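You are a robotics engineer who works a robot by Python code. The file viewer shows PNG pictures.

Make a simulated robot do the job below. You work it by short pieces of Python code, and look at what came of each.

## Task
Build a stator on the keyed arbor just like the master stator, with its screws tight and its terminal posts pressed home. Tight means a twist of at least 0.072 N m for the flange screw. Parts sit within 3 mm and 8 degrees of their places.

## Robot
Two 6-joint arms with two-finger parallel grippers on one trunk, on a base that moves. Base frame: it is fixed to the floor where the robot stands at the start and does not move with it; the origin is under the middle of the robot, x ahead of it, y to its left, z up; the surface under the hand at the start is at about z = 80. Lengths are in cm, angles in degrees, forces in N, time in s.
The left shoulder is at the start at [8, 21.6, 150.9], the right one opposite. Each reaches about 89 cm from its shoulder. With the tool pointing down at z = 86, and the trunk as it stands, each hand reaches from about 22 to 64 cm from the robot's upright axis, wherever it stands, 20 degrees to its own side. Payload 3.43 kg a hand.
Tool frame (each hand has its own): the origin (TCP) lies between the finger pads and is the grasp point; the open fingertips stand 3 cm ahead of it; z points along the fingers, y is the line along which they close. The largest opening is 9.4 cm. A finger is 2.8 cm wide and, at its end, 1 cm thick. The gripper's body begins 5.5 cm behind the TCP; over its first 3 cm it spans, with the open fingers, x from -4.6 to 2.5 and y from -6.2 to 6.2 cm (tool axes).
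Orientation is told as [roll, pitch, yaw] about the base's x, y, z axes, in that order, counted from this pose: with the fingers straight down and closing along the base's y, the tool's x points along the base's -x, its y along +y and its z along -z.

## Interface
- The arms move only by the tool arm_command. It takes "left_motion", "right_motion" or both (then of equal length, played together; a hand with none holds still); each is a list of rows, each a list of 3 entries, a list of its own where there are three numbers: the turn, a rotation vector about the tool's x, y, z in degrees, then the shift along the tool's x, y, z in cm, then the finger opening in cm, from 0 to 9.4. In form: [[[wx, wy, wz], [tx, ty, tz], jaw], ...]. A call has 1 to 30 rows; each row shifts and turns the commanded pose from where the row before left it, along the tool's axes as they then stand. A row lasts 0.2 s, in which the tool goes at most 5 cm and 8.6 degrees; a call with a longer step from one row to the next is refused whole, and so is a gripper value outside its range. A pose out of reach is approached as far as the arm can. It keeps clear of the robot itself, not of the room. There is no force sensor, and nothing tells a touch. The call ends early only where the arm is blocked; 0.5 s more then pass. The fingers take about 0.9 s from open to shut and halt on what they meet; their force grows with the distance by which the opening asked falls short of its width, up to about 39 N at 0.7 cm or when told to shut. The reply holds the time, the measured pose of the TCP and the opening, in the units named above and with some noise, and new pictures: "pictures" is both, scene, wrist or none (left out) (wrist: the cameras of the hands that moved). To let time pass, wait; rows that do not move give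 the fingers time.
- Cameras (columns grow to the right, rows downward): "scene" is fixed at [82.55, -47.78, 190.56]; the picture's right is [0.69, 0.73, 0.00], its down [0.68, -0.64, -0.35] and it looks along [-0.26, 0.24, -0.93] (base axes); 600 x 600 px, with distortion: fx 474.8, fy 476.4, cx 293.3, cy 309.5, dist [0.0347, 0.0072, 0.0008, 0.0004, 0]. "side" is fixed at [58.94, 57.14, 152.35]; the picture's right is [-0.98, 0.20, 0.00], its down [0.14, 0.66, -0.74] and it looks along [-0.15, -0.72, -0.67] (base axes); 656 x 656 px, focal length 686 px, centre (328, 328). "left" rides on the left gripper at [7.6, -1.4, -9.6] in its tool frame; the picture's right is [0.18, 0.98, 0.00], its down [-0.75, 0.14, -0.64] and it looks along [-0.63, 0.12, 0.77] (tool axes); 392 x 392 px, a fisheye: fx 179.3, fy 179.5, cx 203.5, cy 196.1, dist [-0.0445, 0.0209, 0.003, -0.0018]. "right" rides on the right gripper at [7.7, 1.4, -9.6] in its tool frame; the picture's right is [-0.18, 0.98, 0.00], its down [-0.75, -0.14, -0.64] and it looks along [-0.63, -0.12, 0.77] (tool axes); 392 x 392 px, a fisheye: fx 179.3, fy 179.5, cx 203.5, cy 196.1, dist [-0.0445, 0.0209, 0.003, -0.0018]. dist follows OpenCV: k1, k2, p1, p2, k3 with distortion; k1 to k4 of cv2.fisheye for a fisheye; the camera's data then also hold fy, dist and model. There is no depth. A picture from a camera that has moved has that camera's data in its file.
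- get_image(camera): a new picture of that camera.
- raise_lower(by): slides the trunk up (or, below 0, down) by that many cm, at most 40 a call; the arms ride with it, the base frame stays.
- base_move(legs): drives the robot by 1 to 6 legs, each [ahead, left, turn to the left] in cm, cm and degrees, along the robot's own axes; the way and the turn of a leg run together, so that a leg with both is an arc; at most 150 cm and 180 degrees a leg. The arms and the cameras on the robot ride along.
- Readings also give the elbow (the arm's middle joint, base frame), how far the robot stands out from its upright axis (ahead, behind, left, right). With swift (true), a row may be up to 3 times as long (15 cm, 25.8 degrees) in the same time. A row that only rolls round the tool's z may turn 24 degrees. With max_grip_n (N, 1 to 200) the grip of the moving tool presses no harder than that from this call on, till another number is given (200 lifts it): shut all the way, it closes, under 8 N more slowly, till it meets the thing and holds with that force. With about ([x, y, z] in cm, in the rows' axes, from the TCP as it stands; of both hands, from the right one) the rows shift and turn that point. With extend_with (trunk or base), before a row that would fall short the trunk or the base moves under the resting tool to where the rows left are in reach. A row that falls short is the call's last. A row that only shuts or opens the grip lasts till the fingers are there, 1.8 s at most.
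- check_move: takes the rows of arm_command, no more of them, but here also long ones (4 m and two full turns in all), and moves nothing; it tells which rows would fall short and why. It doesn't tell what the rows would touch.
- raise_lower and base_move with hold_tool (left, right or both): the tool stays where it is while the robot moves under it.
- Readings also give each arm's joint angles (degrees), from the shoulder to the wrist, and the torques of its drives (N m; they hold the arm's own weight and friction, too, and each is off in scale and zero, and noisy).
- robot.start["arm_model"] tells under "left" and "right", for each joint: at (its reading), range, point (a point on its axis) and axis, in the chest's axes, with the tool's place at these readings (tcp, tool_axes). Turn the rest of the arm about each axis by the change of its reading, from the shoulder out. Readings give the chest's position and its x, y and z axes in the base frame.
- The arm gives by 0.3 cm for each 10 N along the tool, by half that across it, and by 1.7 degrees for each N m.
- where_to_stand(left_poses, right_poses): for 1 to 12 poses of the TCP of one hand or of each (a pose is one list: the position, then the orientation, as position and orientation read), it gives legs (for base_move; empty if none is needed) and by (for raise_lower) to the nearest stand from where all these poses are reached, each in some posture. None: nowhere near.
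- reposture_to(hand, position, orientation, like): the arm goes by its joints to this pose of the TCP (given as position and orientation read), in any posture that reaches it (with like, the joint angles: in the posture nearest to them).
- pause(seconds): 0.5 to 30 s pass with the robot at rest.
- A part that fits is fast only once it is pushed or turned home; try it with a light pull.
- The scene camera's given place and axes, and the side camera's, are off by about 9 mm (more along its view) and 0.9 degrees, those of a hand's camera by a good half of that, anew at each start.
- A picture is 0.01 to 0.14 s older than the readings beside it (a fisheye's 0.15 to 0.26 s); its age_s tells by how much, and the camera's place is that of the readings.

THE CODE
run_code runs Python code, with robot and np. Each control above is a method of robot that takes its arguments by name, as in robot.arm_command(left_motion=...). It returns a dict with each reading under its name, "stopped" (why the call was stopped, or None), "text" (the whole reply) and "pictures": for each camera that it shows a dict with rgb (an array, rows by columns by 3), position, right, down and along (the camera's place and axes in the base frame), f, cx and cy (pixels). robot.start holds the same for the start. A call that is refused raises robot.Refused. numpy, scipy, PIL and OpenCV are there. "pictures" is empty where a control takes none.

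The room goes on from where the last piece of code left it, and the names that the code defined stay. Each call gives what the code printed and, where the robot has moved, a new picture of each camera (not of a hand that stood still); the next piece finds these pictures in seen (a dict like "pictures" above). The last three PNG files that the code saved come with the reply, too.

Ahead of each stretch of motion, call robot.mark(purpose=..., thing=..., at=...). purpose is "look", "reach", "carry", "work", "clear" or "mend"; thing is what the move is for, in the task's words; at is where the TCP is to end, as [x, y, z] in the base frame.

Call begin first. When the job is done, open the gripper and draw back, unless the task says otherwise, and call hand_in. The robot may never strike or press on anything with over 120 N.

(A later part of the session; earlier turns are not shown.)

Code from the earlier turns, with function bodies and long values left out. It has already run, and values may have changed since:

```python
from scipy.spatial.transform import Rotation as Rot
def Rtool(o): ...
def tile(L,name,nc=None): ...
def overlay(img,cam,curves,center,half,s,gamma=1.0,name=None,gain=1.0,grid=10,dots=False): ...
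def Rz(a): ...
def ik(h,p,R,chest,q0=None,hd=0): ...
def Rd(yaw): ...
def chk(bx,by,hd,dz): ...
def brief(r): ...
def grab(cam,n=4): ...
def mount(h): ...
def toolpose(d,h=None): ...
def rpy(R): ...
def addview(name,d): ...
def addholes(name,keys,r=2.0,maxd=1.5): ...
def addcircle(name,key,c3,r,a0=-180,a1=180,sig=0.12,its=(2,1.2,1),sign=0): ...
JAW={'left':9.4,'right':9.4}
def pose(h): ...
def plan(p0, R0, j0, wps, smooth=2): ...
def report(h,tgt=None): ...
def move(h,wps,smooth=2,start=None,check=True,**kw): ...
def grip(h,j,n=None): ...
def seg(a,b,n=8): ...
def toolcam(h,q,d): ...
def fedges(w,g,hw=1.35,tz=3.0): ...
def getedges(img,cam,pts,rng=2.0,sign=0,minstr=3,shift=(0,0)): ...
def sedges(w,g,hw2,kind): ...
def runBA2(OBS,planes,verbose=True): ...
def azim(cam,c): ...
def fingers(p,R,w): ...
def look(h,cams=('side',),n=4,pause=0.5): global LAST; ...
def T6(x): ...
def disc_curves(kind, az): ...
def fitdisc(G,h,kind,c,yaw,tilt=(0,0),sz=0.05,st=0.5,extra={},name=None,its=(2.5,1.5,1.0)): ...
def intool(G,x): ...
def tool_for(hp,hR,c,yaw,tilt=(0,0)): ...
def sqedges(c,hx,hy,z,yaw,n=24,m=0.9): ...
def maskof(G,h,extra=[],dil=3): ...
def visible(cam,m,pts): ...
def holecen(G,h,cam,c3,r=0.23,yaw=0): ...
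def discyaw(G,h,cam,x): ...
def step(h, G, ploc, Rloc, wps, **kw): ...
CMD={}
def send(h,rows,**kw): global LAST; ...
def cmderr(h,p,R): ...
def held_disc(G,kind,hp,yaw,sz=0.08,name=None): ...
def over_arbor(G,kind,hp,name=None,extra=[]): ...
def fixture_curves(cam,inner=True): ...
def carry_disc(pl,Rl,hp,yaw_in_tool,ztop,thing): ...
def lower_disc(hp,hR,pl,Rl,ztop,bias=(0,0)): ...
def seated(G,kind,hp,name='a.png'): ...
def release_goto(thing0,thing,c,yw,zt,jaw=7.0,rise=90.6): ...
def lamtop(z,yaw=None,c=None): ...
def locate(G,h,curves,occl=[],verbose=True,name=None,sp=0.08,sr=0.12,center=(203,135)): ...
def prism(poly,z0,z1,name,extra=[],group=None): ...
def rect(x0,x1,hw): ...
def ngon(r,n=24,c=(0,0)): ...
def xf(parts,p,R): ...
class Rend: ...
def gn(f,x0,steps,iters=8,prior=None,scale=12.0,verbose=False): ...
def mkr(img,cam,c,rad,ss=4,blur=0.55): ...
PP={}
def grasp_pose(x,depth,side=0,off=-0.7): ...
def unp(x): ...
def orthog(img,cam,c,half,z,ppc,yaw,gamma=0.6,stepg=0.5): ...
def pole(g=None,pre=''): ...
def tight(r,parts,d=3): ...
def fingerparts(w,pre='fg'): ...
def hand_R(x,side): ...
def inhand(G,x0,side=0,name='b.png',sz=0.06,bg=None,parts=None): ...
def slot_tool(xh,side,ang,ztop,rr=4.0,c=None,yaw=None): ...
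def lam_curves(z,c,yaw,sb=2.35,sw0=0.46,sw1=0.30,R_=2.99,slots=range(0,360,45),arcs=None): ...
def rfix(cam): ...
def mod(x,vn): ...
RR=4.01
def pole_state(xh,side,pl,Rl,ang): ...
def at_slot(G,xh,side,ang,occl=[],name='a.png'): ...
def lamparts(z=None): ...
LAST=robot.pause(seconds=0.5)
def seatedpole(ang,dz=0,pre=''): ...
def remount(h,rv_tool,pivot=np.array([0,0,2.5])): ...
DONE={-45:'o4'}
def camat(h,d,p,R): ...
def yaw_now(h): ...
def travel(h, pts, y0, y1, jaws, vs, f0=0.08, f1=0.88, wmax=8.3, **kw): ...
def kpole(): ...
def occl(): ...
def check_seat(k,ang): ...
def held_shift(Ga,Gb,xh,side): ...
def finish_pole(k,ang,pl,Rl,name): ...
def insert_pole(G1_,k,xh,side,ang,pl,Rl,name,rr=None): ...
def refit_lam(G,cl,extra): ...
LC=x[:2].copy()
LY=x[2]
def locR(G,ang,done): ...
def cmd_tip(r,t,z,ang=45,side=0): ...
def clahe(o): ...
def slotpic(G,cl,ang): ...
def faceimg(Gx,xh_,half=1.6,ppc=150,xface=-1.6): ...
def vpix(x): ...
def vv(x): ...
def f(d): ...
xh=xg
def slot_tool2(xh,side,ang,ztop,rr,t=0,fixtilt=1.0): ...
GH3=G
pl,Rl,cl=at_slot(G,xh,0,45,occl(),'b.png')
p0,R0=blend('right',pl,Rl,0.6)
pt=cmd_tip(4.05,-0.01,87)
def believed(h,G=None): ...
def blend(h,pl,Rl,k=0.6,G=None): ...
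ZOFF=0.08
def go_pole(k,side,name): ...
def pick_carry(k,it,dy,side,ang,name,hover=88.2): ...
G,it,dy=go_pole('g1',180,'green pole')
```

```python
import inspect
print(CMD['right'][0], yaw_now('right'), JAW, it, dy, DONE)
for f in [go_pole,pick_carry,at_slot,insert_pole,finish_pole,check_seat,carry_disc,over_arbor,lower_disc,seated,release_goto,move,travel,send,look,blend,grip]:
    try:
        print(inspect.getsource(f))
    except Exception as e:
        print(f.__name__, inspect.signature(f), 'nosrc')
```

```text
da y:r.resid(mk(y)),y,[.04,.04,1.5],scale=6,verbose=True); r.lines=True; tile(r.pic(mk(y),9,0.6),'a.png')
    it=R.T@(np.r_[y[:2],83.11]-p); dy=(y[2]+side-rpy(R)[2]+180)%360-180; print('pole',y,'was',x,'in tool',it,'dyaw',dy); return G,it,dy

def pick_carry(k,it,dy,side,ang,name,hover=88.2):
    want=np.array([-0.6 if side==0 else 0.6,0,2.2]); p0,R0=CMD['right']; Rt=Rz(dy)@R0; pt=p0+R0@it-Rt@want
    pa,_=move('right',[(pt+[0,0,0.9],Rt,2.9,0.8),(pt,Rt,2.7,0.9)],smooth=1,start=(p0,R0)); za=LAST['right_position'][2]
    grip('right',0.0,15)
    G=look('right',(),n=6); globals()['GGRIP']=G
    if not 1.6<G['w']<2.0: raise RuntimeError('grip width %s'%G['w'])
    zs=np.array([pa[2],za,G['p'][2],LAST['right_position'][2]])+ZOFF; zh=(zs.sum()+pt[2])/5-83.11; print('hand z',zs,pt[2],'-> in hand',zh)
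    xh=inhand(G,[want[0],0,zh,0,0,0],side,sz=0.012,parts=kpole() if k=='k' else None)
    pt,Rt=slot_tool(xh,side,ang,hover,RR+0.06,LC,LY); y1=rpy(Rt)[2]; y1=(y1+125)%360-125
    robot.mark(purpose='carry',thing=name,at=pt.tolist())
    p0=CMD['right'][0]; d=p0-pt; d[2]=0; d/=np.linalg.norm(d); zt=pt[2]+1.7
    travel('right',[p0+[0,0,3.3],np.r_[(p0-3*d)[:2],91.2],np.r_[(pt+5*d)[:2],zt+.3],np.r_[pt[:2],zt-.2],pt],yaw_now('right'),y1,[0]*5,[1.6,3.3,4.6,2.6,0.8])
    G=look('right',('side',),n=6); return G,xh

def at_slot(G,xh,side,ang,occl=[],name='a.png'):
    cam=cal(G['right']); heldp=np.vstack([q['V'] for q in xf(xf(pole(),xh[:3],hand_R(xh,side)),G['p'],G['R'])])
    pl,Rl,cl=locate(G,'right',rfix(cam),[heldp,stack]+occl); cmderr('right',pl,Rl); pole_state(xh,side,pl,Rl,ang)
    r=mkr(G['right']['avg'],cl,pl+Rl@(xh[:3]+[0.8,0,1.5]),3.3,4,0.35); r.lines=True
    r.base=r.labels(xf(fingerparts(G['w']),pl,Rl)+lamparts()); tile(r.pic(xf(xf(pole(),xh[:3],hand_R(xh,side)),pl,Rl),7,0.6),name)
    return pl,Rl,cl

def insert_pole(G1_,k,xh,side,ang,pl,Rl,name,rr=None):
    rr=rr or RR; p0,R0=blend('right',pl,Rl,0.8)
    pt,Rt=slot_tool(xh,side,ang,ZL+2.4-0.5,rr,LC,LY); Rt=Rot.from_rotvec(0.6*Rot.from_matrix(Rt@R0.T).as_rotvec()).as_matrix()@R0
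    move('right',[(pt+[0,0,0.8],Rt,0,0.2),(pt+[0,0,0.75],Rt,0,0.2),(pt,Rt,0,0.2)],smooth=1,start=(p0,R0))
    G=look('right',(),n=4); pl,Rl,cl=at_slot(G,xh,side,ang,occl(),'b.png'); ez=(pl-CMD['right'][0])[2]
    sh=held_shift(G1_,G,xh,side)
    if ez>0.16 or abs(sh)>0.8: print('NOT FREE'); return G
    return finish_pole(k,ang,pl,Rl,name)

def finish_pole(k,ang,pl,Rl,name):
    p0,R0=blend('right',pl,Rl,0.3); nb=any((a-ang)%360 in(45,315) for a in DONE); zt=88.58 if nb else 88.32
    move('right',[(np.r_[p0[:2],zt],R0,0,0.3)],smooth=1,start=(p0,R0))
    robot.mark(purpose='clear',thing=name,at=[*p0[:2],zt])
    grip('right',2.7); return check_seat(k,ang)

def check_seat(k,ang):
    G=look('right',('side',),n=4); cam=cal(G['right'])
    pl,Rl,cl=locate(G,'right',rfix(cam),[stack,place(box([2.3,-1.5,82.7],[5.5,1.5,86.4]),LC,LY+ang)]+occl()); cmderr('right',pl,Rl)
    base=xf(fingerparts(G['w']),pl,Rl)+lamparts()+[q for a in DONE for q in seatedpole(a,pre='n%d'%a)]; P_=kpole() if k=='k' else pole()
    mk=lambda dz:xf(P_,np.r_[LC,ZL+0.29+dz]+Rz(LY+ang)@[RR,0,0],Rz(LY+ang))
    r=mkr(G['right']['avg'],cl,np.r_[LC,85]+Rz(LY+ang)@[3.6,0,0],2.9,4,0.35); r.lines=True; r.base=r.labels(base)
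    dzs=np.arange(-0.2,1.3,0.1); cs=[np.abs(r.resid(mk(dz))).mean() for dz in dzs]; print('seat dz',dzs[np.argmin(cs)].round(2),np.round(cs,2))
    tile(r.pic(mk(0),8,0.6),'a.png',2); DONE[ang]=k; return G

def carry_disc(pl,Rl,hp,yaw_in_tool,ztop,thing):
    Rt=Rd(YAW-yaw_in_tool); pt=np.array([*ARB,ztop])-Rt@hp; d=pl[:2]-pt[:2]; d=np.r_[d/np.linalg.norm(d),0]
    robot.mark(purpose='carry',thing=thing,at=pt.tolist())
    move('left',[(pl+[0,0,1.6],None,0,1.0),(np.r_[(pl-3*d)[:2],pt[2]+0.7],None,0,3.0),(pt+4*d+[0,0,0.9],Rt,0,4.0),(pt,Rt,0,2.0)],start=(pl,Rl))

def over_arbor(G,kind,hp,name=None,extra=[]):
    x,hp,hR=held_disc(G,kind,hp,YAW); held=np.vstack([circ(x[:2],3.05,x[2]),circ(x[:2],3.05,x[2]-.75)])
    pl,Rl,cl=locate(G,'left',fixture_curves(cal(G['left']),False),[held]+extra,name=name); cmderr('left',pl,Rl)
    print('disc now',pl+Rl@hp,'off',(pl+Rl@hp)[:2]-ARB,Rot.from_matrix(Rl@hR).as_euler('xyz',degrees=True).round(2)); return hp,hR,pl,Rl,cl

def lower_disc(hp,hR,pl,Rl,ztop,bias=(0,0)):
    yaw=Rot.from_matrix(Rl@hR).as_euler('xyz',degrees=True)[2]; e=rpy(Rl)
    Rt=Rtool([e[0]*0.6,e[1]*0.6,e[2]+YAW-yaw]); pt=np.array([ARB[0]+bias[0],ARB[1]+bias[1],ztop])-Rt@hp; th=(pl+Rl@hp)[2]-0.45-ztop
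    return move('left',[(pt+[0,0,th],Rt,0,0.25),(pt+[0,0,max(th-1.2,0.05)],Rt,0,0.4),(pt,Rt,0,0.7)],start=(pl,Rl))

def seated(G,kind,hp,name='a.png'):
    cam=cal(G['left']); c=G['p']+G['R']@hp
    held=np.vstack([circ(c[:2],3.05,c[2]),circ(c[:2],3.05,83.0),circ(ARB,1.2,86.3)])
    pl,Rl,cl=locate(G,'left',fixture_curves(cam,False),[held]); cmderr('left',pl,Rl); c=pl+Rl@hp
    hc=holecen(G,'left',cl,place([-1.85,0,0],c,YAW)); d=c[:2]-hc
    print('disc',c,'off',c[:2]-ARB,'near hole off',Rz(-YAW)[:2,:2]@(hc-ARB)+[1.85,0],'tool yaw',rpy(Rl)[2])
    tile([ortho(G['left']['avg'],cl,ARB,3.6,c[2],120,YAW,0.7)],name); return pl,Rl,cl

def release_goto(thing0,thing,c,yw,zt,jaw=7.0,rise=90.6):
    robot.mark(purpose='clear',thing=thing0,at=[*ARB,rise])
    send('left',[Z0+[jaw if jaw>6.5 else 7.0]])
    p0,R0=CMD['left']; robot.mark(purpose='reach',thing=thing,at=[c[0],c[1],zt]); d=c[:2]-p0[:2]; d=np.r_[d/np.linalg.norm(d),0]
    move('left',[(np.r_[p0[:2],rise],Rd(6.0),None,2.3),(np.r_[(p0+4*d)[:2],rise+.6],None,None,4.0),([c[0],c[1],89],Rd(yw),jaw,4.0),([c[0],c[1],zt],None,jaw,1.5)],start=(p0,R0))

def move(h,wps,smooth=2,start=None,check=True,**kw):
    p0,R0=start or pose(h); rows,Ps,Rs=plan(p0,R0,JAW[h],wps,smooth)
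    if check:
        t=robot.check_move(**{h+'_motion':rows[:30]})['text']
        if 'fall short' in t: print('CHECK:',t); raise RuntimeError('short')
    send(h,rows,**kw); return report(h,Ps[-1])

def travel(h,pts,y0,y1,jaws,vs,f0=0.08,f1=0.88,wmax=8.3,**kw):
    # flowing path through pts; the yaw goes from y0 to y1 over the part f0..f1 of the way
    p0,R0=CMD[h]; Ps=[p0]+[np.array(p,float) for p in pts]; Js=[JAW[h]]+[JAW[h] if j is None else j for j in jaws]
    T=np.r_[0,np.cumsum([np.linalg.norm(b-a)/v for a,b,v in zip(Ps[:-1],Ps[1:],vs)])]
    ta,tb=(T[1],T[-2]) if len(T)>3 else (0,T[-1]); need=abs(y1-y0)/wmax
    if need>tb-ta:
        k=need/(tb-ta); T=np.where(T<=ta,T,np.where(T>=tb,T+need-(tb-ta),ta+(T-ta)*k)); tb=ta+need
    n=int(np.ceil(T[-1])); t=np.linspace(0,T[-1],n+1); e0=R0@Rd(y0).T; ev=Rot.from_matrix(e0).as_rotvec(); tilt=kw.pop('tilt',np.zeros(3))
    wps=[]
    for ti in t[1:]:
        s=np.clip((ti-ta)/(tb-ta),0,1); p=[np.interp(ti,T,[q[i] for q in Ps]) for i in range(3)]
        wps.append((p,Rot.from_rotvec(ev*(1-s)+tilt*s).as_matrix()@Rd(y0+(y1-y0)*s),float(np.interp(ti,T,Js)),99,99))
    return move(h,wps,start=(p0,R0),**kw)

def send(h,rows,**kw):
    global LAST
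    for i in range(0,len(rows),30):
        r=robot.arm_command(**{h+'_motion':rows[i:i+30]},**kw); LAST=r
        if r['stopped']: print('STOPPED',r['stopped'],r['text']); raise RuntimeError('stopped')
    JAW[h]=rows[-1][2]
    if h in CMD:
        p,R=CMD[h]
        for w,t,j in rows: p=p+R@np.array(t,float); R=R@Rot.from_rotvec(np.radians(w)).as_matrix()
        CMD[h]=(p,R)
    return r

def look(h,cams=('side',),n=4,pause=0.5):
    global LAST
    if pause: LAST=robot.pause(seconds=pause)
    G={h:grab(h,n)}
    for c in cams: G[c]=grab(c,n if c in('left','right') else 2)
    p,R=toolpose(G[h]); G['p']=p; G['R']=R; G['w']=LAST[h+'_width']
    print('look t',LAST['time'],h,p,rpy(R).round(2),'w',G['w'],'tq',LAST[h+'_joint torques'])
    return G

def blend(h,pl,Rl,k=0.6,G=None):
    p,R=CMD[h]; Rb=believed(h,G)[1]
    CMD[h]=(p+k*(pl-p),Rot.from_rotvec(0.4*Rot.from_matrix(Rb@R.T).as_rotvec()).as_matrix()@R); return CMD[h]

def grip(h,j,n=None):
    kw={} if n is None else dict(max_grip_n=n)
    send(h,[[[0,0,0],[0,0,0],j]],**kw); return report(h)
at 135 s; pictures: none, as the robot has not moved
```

```python
G,xh=pick_carry('g1',it,dy,180,180,'green pole'); pl,Rl,cl=at_slot(G,xh,180,180,occl(),'c.png')
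```

```text
t 136.4 right pose [ 72.542 -47.879  85.368] [-0.01 -0.28 65.91] read [72.62, -47.81, 85.25] [0.1, -0.3, 65.9] w 2.72 err [-0.058  0.017  0.057]
   q [10.6, 21.5, 0.0, 61.2, 0.3, -82.6, -64.5] tq [-0.38, 16.62, -0.06, 6.75, -0.33, 0.0, 0.25] chest [12.53, -29.74, 145.83]
t 137.5 right pose [ 72.545 -47.92   85.319] [-0.02 -0.29 65.91] read [72.63, -47.85, 85.21] [0.1, -0.3, 65.9] w 1.81 
   q [10.6, 21.6, 0.0, 61.0, 0.3, -82.4, -64.6] tq [-0.63, 16.77, -0.02, 6.06, -0.45, 0.12, 0.31] chest [12.52, -29.73, 145.84]
look t 138.0 right [ 72.554 -47.915  85.315] [-0.03 -0.26 65.9 ] w 1.81 tq [-0.07, 16.36, -0.05, 6.27, -0.36, 0.05, 0.25]
hand z [85.448 85.33  85.395 85.29 ] 85.31106866144837 -> in hand 2.244876781615318
gn it 3 rms 3.82
in hand [ 0.623  0.019  2.244 -0.068  0.077 -0.607]
t 141.9 right pose [ 48.274 -14.425  90.171] [-0.07 -0.14  6.15] read [48.18, -14.42, 90.17] [0.0, -0.2, 6.2] w 1.81 err [-0.084  0.13  -0.26 ]
   q [-44.0, 9.8, 0.0, 86.7, -0.2, -96.4, 49.7] tq [0.17, 13.83, -0.05, 6.84, -0.24, -0.01, 0.21] chest [12.51, -29.74, 145.83]
look t 142.4 right [ 48.302 -14.416  90.179] [-0.07 -0.13  6.15] w 1.81 tq [-0.09, 13.62, -0.04, 7.21, -0.32, 0.0, 0.25]
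locate [ 0.097 -0.036  0.06   0.121  0.036  0.099] n 70 of 70 med 0.09
   actual-cmd [ 0.041  0.104 -0.191] [ 0.07 -0.1   0.02]
pole (by its dovetail end) r,t,ztop [ 4.009 -0.103 88.01 ] tilt/yaw [0.02 0.71 0.02]
at 142 s; pictures: scene, right, side, b.png, c.png
```

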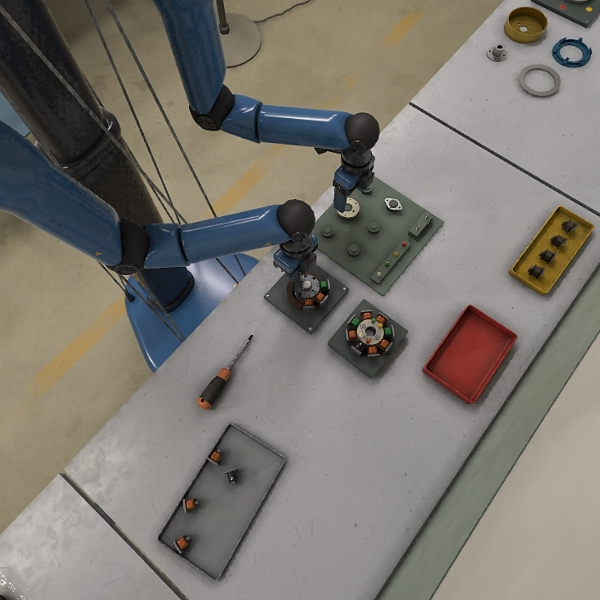

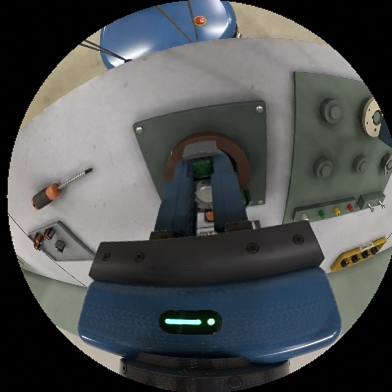

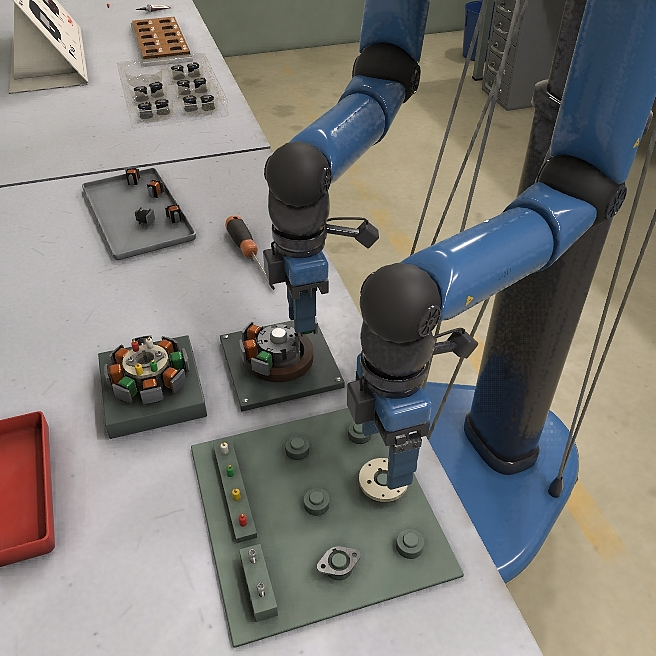

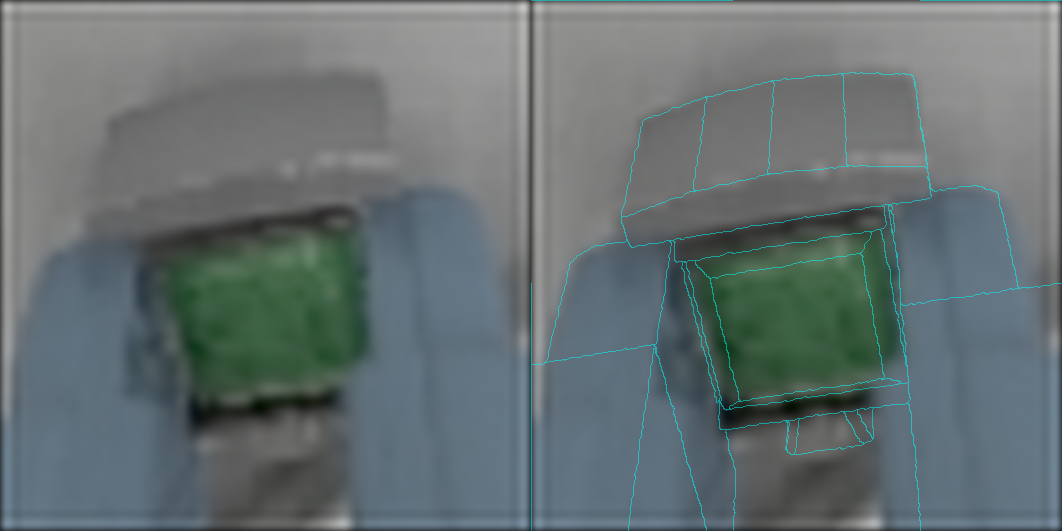

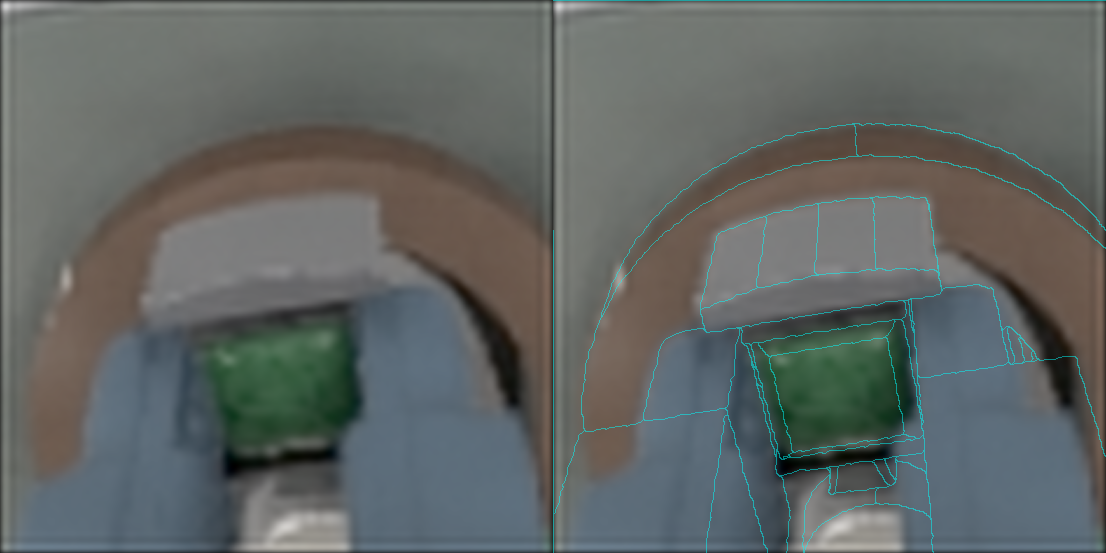

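```python
G=insert_pole(G,'g1',xh,180,180,pl,Rl,'green pole',rr=4.06)
```

```text
t 144.2 right pose [ 48.354 -14.596  89.39 ] [-0.07 -0.14  6.15] read [48.24, -14.57, 89.27] [0.0, -0.2, 6.2] w 1.81 err [-0.014 -0.041  0.1  ]
   q [-43.8, 9.7, 0.0, 85.2, -0.2, -94.8, 49.6] tq [-0.33, 14.07, -0.32, 7.01, -0.32, 0.09, 0.24] chest [12.53, -29.72, 145.83]
look t 144.7 right [ 48.354 -14.595  89.4  ] [-0.07 -0.14  6.15] w 1.81 tq [-0.32, 13.44, -0.09, 7.42, -0.31, 0.0, 0.27]
locate [ 0.041  0.047 -0.078  0.004  0.06   0.106] n 70 of 71 med 0.09
   actual-cmd [0.027 0.006 0.032] [-0.05 -0.05  0.04]
pole (by its dovetail end) r,t,ztop [ 4.026  0.001 87.093] tilt/yaw [0.13 0.69 0.03]
held shift px 0.0 mismatch 0.022
t 145.9 right pose [ 48.265 -14.473  88.24 ] [-0.07 -0.14  6.24] read [48.24, -14.62, 88.32] [0.0, -0.2, 6.2] w 1.81 err [-0.111  0.079 -0.08 ]
   q [-43.8, 9.7, 0.0, 83.4, -0.2, -93.1, 49.6] tq [-0.06, 13.99, -0.11, 6.91, -0.33, 0.07, 0.25] chest [12.53, -29.73, 145.83]
t 147.0 right pose [ 48.273 -14.485  88.239] [-0.08 -0.13  6.24] read [48.25, -14.63, 88.31] [-0.1, -0.1, 6.2] w 2.89 
   q [-43.8, 9.8, 0.0, 83.4, -0.2, -93.1, 49.6] tq [-0.27, 12.73, -0.06, 7.1, -0.34, 0.09, 0.28] chest [12.52, -29.73, 145.83]
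look t 147.5 right [ 48.271 -14.486  88.187] [-0.09 -0.11  6.25] w 3.2 tq [-0.23, 13.6, -0.14, 6.84, -0.34, 0.0, 0.27]
locate [ 0.123 -0.107  0.125 -0.02   0.013  0.034] n 56 of 56 med 0.09
   actual-cmd [ 0.018 -0.04  -0.008] [-0.11 -0.01  0.07]
seat dz -0.2 [4.46 4.57 4.61 4.66 4.77 4.79 4.82 4.9  5.04 5.16 5.41 5.62 5.78 5.81 5.88]
at 148 s; pictures: scene, right, side, b.png, a.png
```

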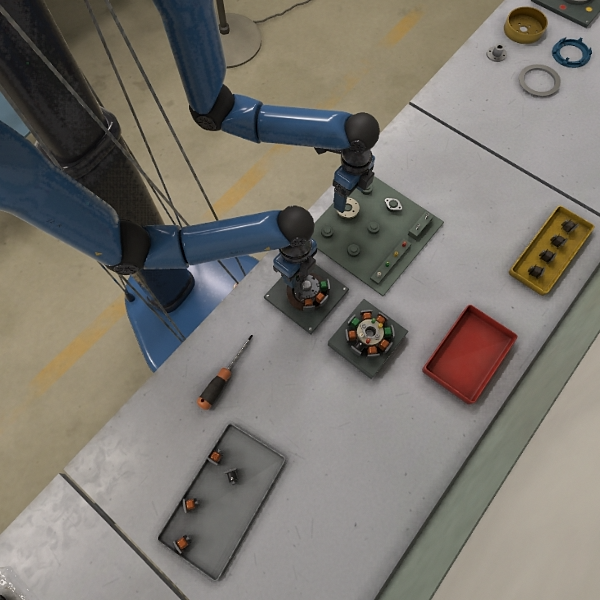

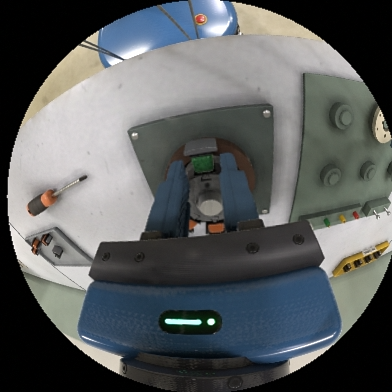

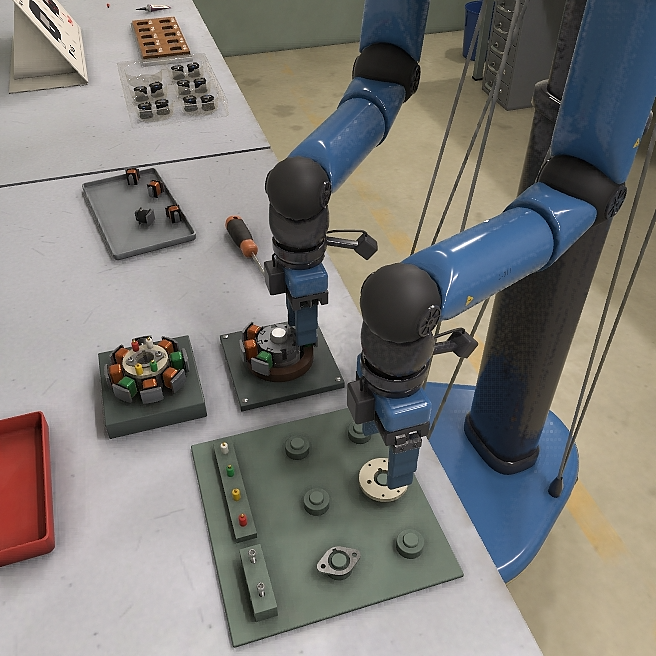

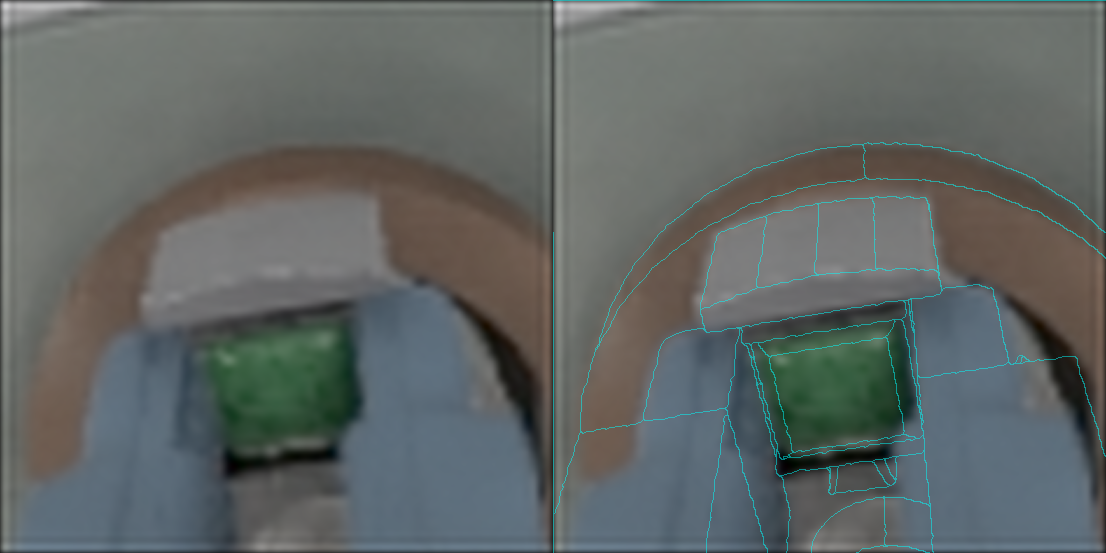

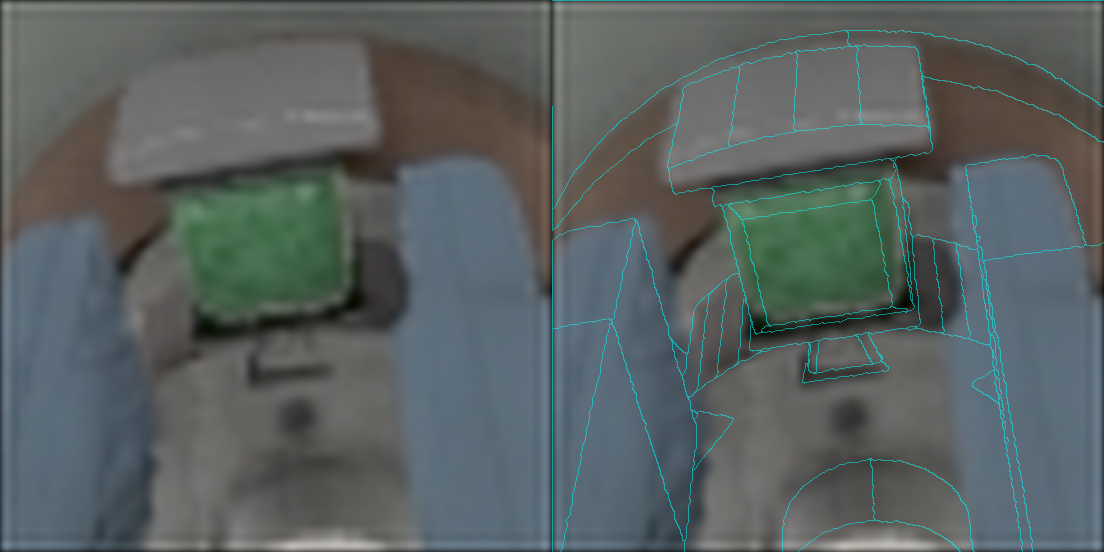

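```python
G,it,dy=go_pole('o5',180,'orange pole')
```

```text
t 152.1 right pose [ 73.169 -69.888  86.822] [-0.12  0.23 85.17] read [73.04, -69.88, 86.87] [-0.1, 0.0, 85.2] w 3.2 err [-0.063  0.032 -0.088]
   q [35.3, 31.5, 0.0, 48.0, -0.1, -79.3, -108.4] tq [-0.31, 18.73, -0.08, 6.75, -0.35, -0.05, 0.31] chest [12.53, -29.74, 145.83]
look t 152.6 right [ 73.171 -69.887  86.834] [-0.1   0.22 85.14] w 3.2 tq [-0.28, 19.09, -0.05, 6.48, -0.36, 0.03, 0.27]
   actual-cmd [-0.132  0.042  0.022] [-0.12 -0.09 -0.07]
gn it 3 rms 11.02
pole [ 73.119 -70.575 -93.828] was [ 73.181 -70.518  83.11  -94.859] in tool [ 0.678 -0.021  3.814] dyaw 1.0591954295273354
at 153 s; pictures: scene, right, side, a.png
```

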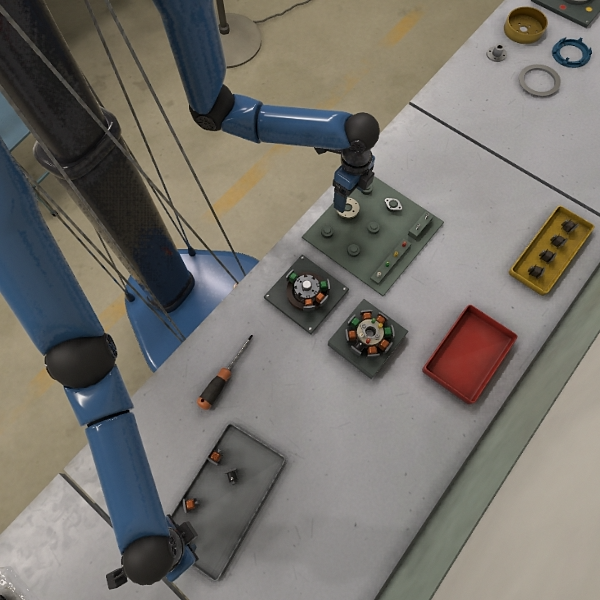

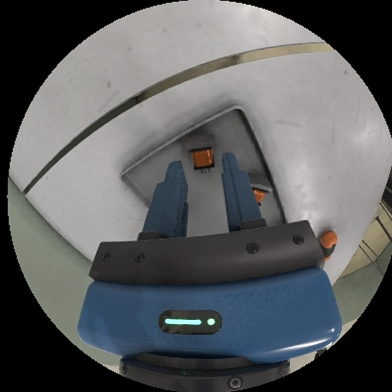

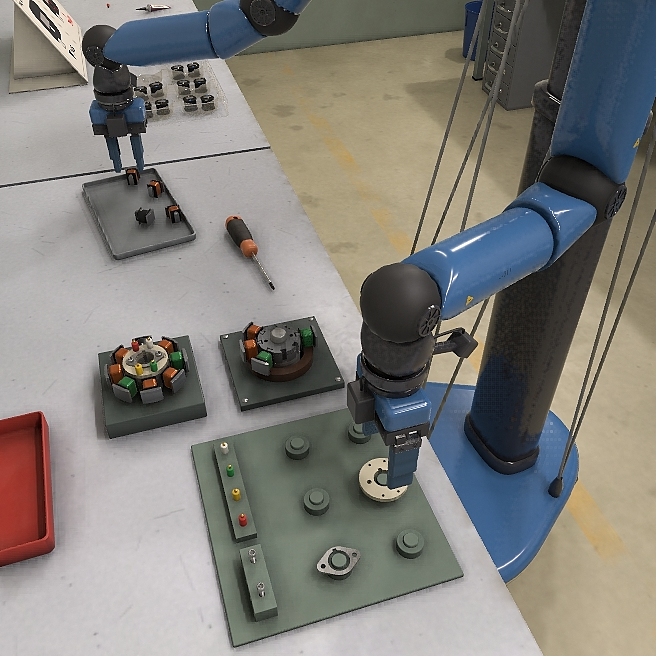

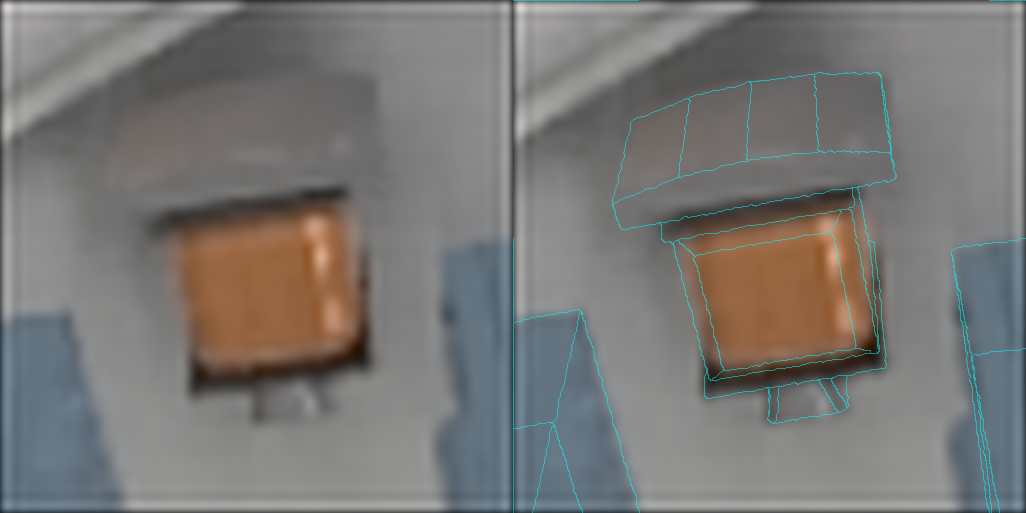

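```python
G,xh=pick_carry('o5',it,dy,180,225,'orange pole'); pl,Rl,cl=at_slot(G,xh,180,225,occl(),'c.png')
```

```text
t 153.7 right pose [ 73.212 -69.966  85.408] [ 0.04  0.16 86.26] read [73.19, -70.07, 85.31] [0.0, 0.1, 86.3] w 2.75 err [0.054 0.008 0.098]
   q [35.4, 33.4, 0.0, 41.7, -0.1, -75.1, -109.6] tq [-0.15, 18.85, -0.04, 6.68, -0.39, -0.06, 0.28] chest [12.53, -29.74, 145.83]
t 154.8 right pose [ 73.208 -70.002  85.196] [ 0.09  0.09 86.3 ] read [73.11, -69.94, 85.17] [0.1, 0.0, 86.3] w 1.82 
   q [35.3, 33.6, 0.0, 41.2, -0.1, -74.9, -109.6] tq [-0.47, 19.64, -0.19, 6.48, -0.41, 0.14, 0.31] chest [12.54, -29.75, 145.83]
look t 155.3 right [ 73.231 -70.003  85.196] [ 0.07  0.09 86.3 ] w 1.82 tq [-0.26, 19.31, -0.14, 6.42, -0.35, 0.06, 0.24]
hand z [85.488 85.39  85.276 85.25 ] 85.30954580694903 -> in hand 2.232565400932046
gn it 3 rms 4.86
in hand [ 0.598  0.034  2.232  0.111  0.194 -1.097]
t 159.6 right pose [ 49.642 -16.87   90.362] [-0.13  0.23 51.79] read [49.62, -16.99, 90.3] [-0.1, 0.1, 51.9] w 1.82 err [ 0.014  0.048 -0.044]
   q [-40.4, 8.0, 0.0, 89.3, -0.2, -97.6, 0.6] tq [-0.19, 13.41, -0.06, 7.12, -0.36, 0.04, 0.23] chest [12.53, -29.74, 145.83]
look t 160.1 right [ 49.664 -16.866  90.376] [-0.14  0.2  51.8 ] w 1.82 tq [-0.2, 13.0, -0.01, 7.16, -0.33, 0.0, 0.26]
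locate [ 0.09   0.018  0.007  0.073 -0.045 -0.038] n 46 of 46 med 0.09
   actual-cmd [ 0.127  0.071 -0.023] [-0.17 -0.03  0.37]
pole (by its dovetail end) r,t,ztop [ 3.945  0.06  88.176] tilt/yaw [0.32 0.98 0.37]
at 160 s; pictures: scene, right, side, b.png, c.png
```

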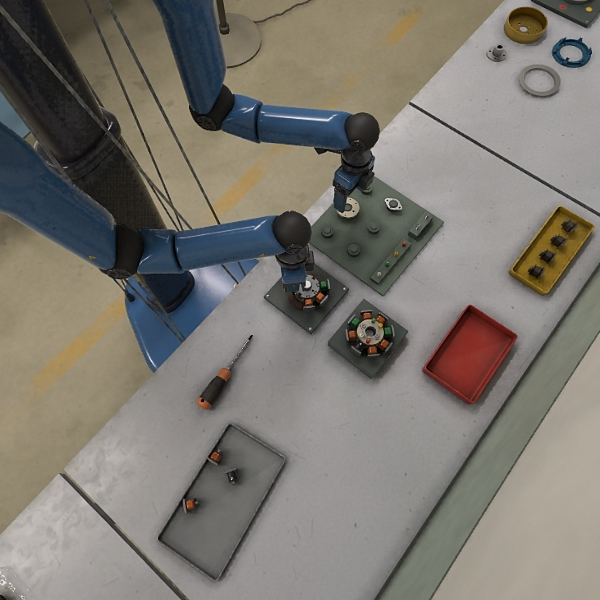

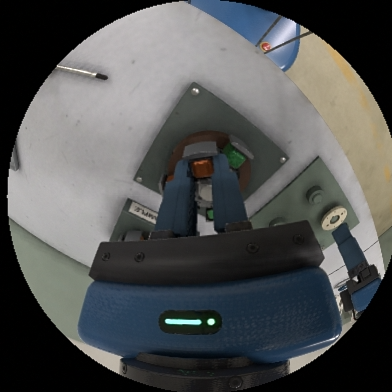

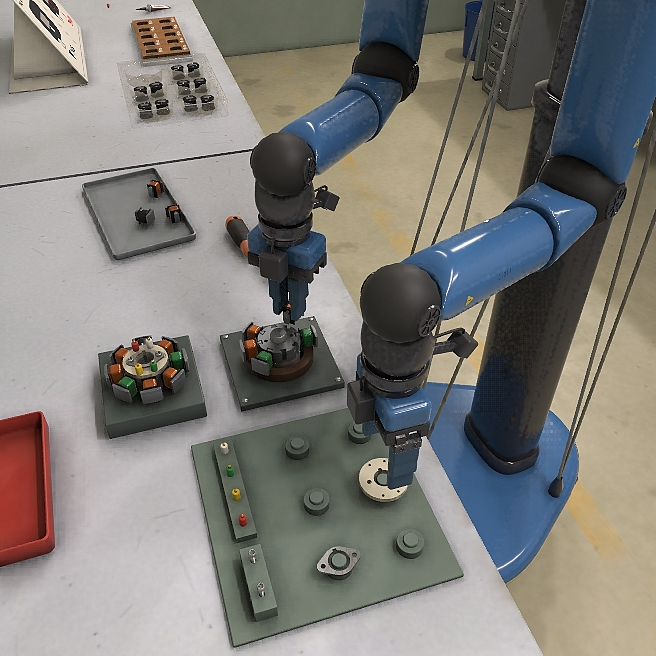

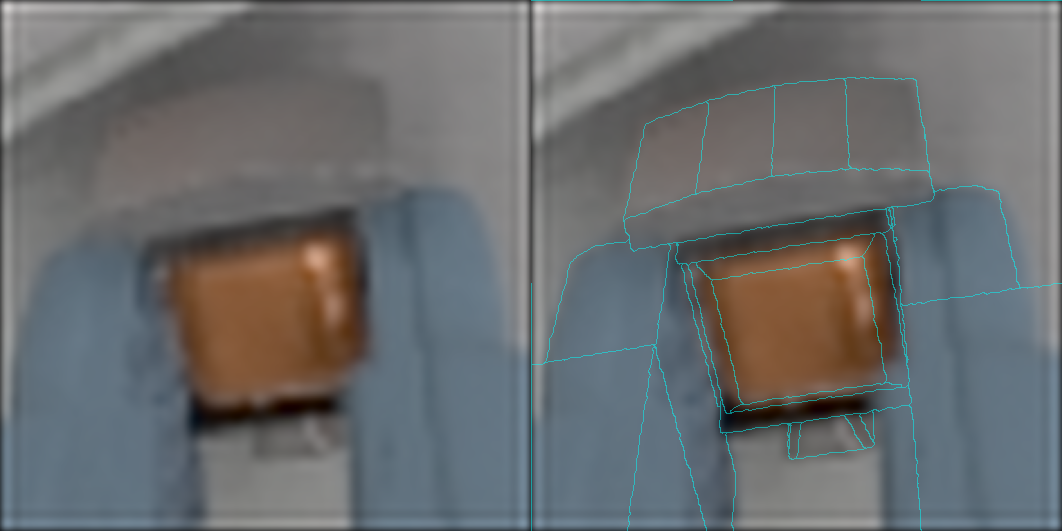

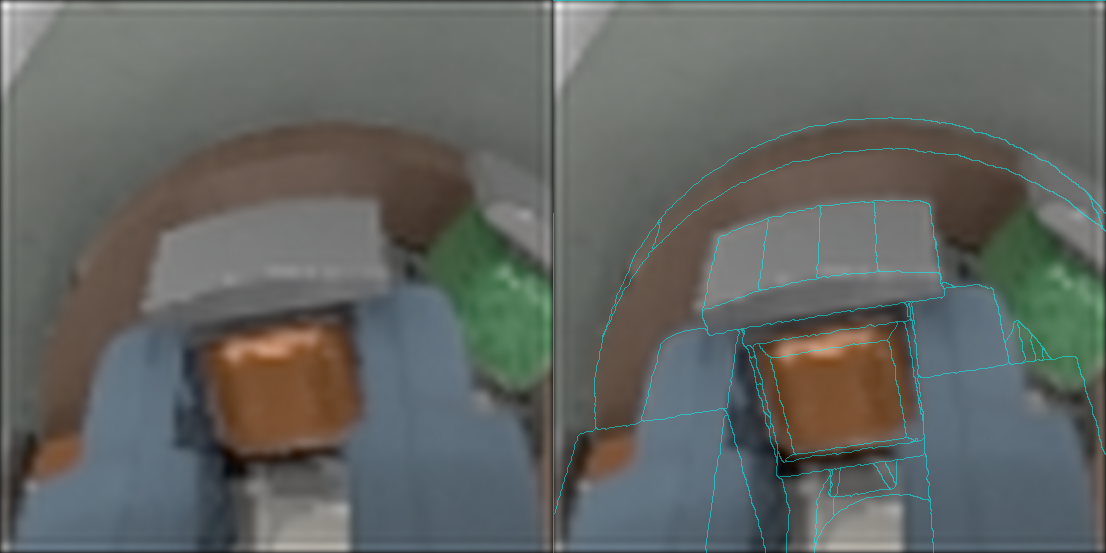

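```python
G=insert_pole(G,'o5',xh,180,225,pl,Rl,'orange pole',rr=4.06)
```

```text
t 162.0 right pose [ 49.52  -16.998  89.335] [-0.11  0.28 51.26] read [49.5, -17.09, 89.17] [-0.1, 0.2, 51.3] w 1.82 err [-0.114 -0.088  0.069]
   q [-40.4, 7.9, 0.0, 87.5, -0.1, -95.7, 1.1] tq [-0.19, 13.02, -0.16, 6.93, -0.41, 0.08, 0.29] chest [12.53, -29.72, 145.83]
look t 162.5 right [ 49.522 -16.997  89.347] [-0.11  0.27 51.26] w 1.82 tq [-0.27, 12.8, -0.09, 7.2, -0.39, -0.03, 0.27]
locate [ 0.187  0.079 -0.044  0.056 -0.072  0.086] n 45 of 45 med 0.06
   actual-cmd [ 0.076 -0.007  0.037] [-0.19  0.02 -0.13]
pole (by its dovetail end) r,t,ztop [ 4.032  0.075 87.095] tilt/yaw [ 0.33  0.92 -0.05]
held shift px 0.0 mismatch 0.031
t 163.6 right pose [ 49.523 -16.965  88.599] [-0.18  0.27 51.34] read [49.63, -17.1, 88.55] [-0.1, 0.2, 51.3] w 1.82 err [-0.133 -0.053  0.019]
   q [-40.4, 7.9, 0.0, 86.2, -0.1, -94.3, 1.1] tq [-0.2, 13.07, -0.16, 7.09, -0.4, 0.04, 0.27] chest [12.52, -29.73, 145.83]
t 164.4 right pose [ 49.597 -16.908  88.589] [-0.15  0.26 51.28] read [49.59, -17.0, 88.56] [-0.1, 0.2, 51.3] w 2.72 
   q [-40.4, 8.0, 0.0, 86.3, -0.1, -94.5, 1.1] tq [-0.16, 12.8, -0.12, 6.97, -0.34, -0.01, 0.25] chest [12.52, -29.73, 145.83]
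look t 164.9 right [ 49.595 -16.909  88.588] [-0.15  0.27 51.28] w 2.72 tq [-0.45, 12.5, 0.06, 6.8, -0.35, 0.0, 0.27]
locate [ 0.078  0.006  0.052  0.05  -0.045  0.028] n 36 of 36 med 0.09
   actual-cmd [0.016 0.009 0.06 ] [-0.15 -0.   -0.1 ]
seat dz -0.2 [4.62 4.63 4.73 4.97 5.1  5.14 5.19 5.3  5.42 5.56 5.71 5.87 5.97 6.01 6.05]
at 165 s; pictures: scene, right, side, b.png, a.png
```

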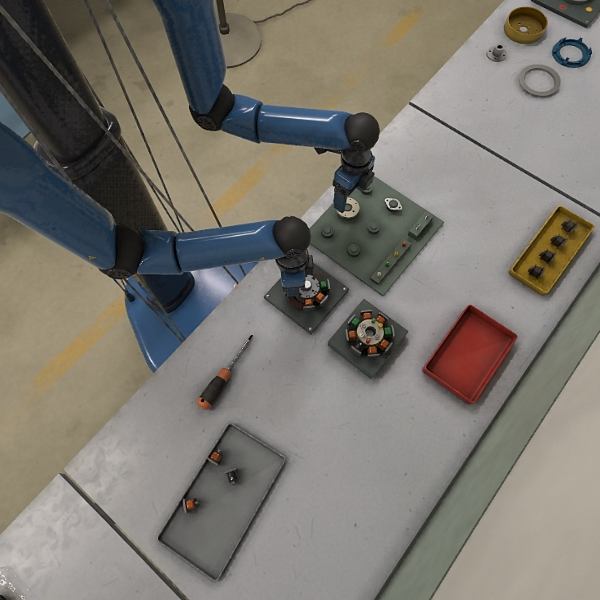

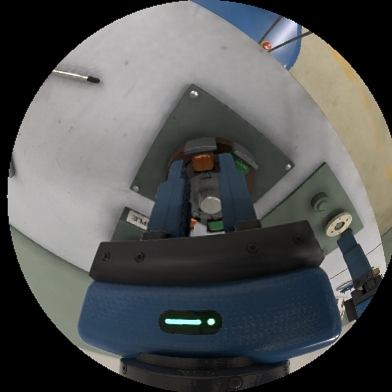

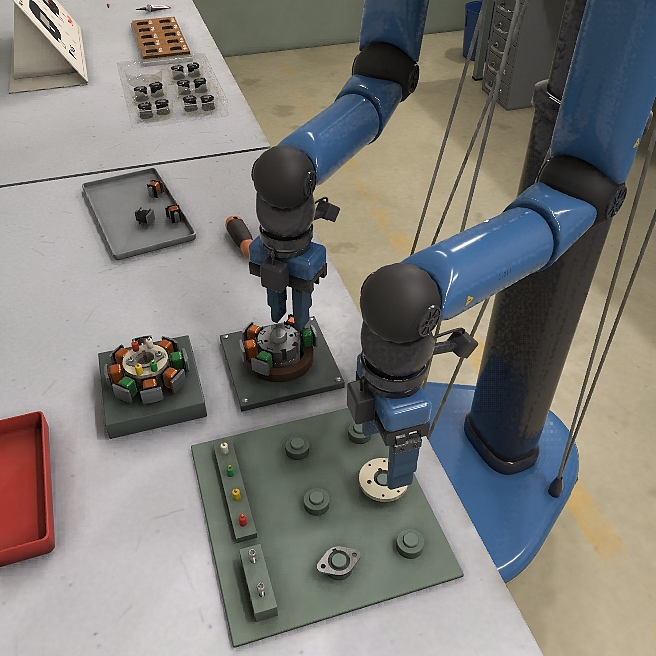

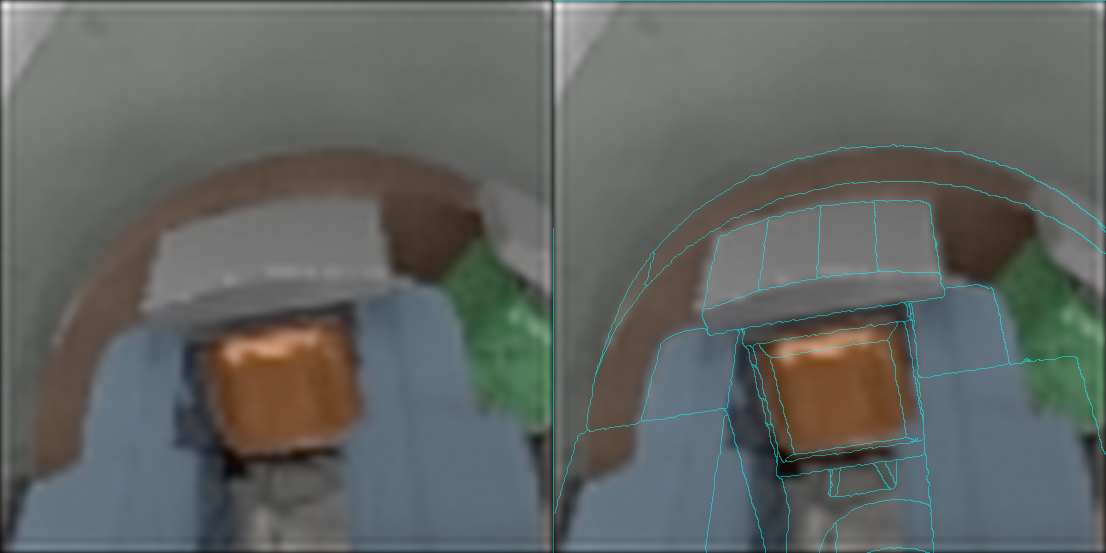

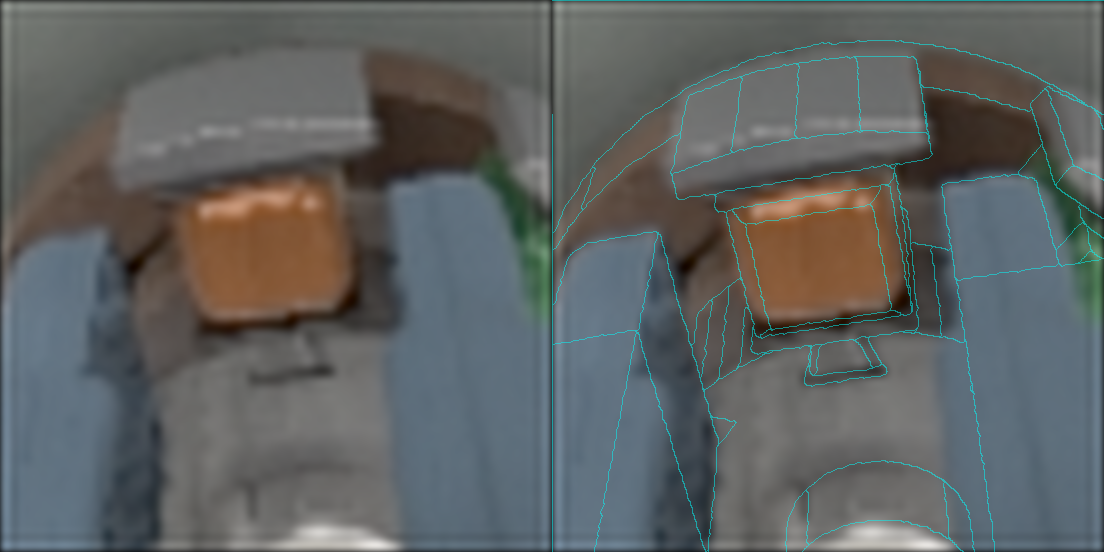

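```python
G,it,dy=go_pole('o3',180,'orange pole')
```

```text
t 169.2 right pose [ 68.952 -64.385  86.816] [ 0.08  0.02 59.92] read [68.89, -64.43, 86.73] [0.1, 0.0, 59.9] w 3.2 err [-0.14  -0.145 -0.094]
   q [31.1, 18.8, 0.0, 68.1, 0.0, -86.9, -79.0] tq [-0.46, 15.67, -0.13, 6.7, -0.36, 0.07, 0.26] chest [12.54, -29.75, 145.83]
look t 169.7 right [ 68.941 -64.365  86.825] [ 0.07  0.02 59.94] w 3.2 tq [-0.28, 15.62, -0.08, 6.61, -0.36, 0.03, 0.26]
   actual-cmd [-0.177 -0.152 -0.047] [0.01 0.04 0.09]
gn it 3 rms 11.68
pole [  68.938  -64.902 -120.214] was [  68.791  -64.759   83.11  -120.171] in tool [ 0.517 -0.245  3.772] dyaw -0.078842062875907
at 170 s; pictures: scene, right, side, a.png
```

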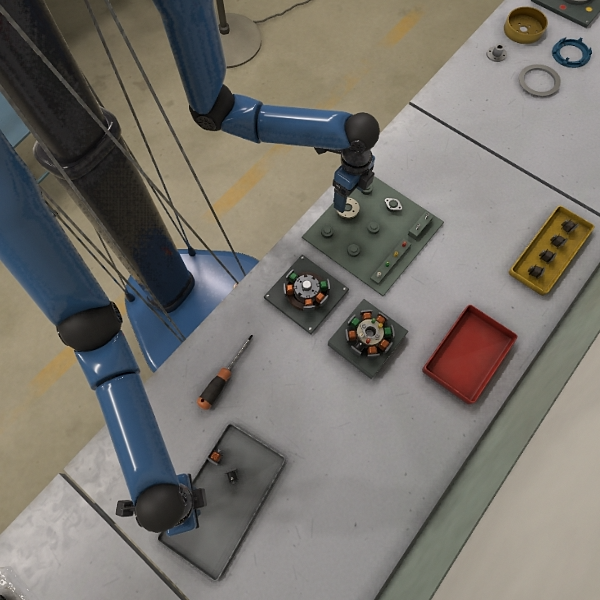

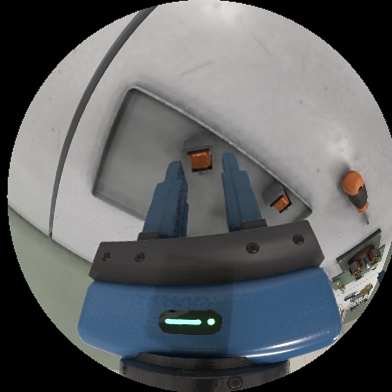

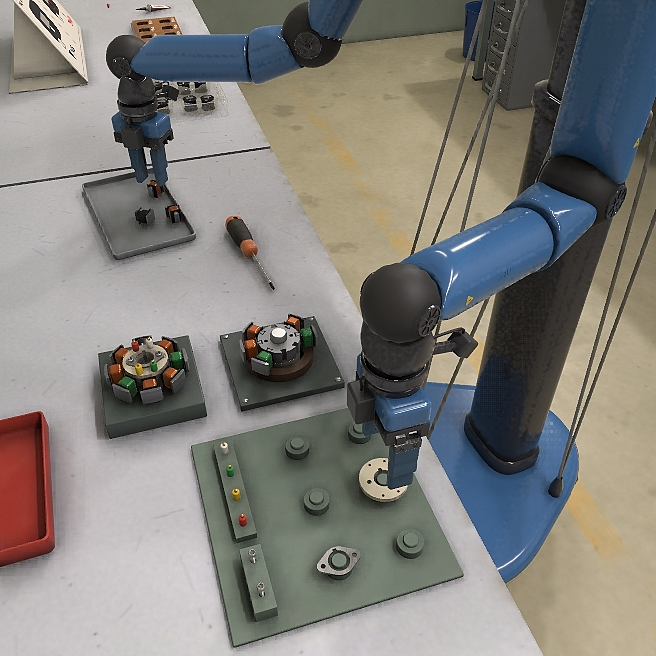

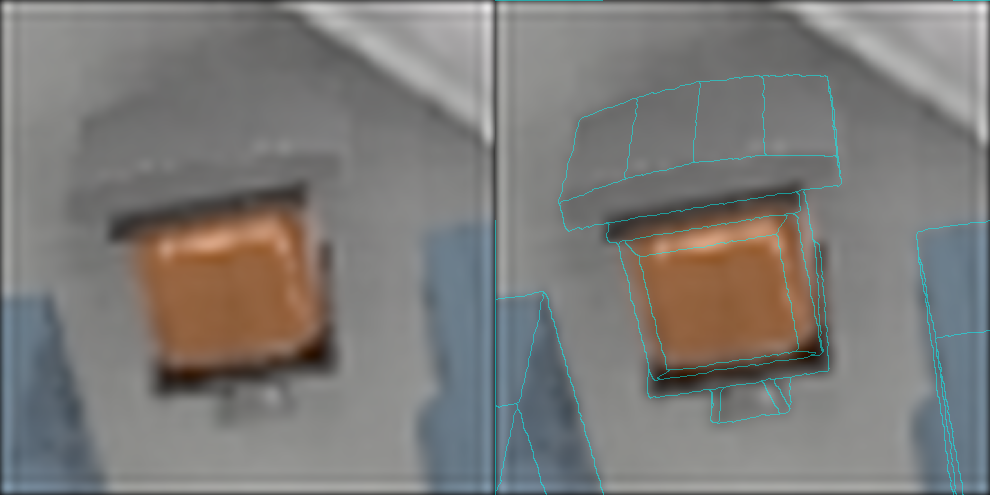

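```python
p0,R0=CMD['right']; want=np.array([0.6,0,2.2]); Rt=Rz(dy)@R0; pt=p0+R0@it-Rt@want
cam=camat('right',G['right'],p0,R0)
cur=[]
for s in(-1,1):
    q=np.array([[-1.4,s*1.55,3],[1.4,s*1.55,3],[1.4,s*2.6,3],[-1.4,s*2.6,3],[-1.4,s*1.55,3]])@Rt.T+pt
    cur.append(np.vstack([seg(a,b) for a,b in zip(q[:-1],q[1:])]))
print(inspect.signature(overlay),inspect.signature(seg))
print(pt)
overlay(G['right']['avg'],cam,cur,pt+[0,0,-3],70,6,0.8,'a.png')
```

```text
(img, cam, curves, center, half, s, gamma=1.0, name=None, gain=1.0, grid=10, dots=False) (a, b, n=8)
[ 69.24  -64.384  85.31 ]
at 170 s; pictures: a.png
```

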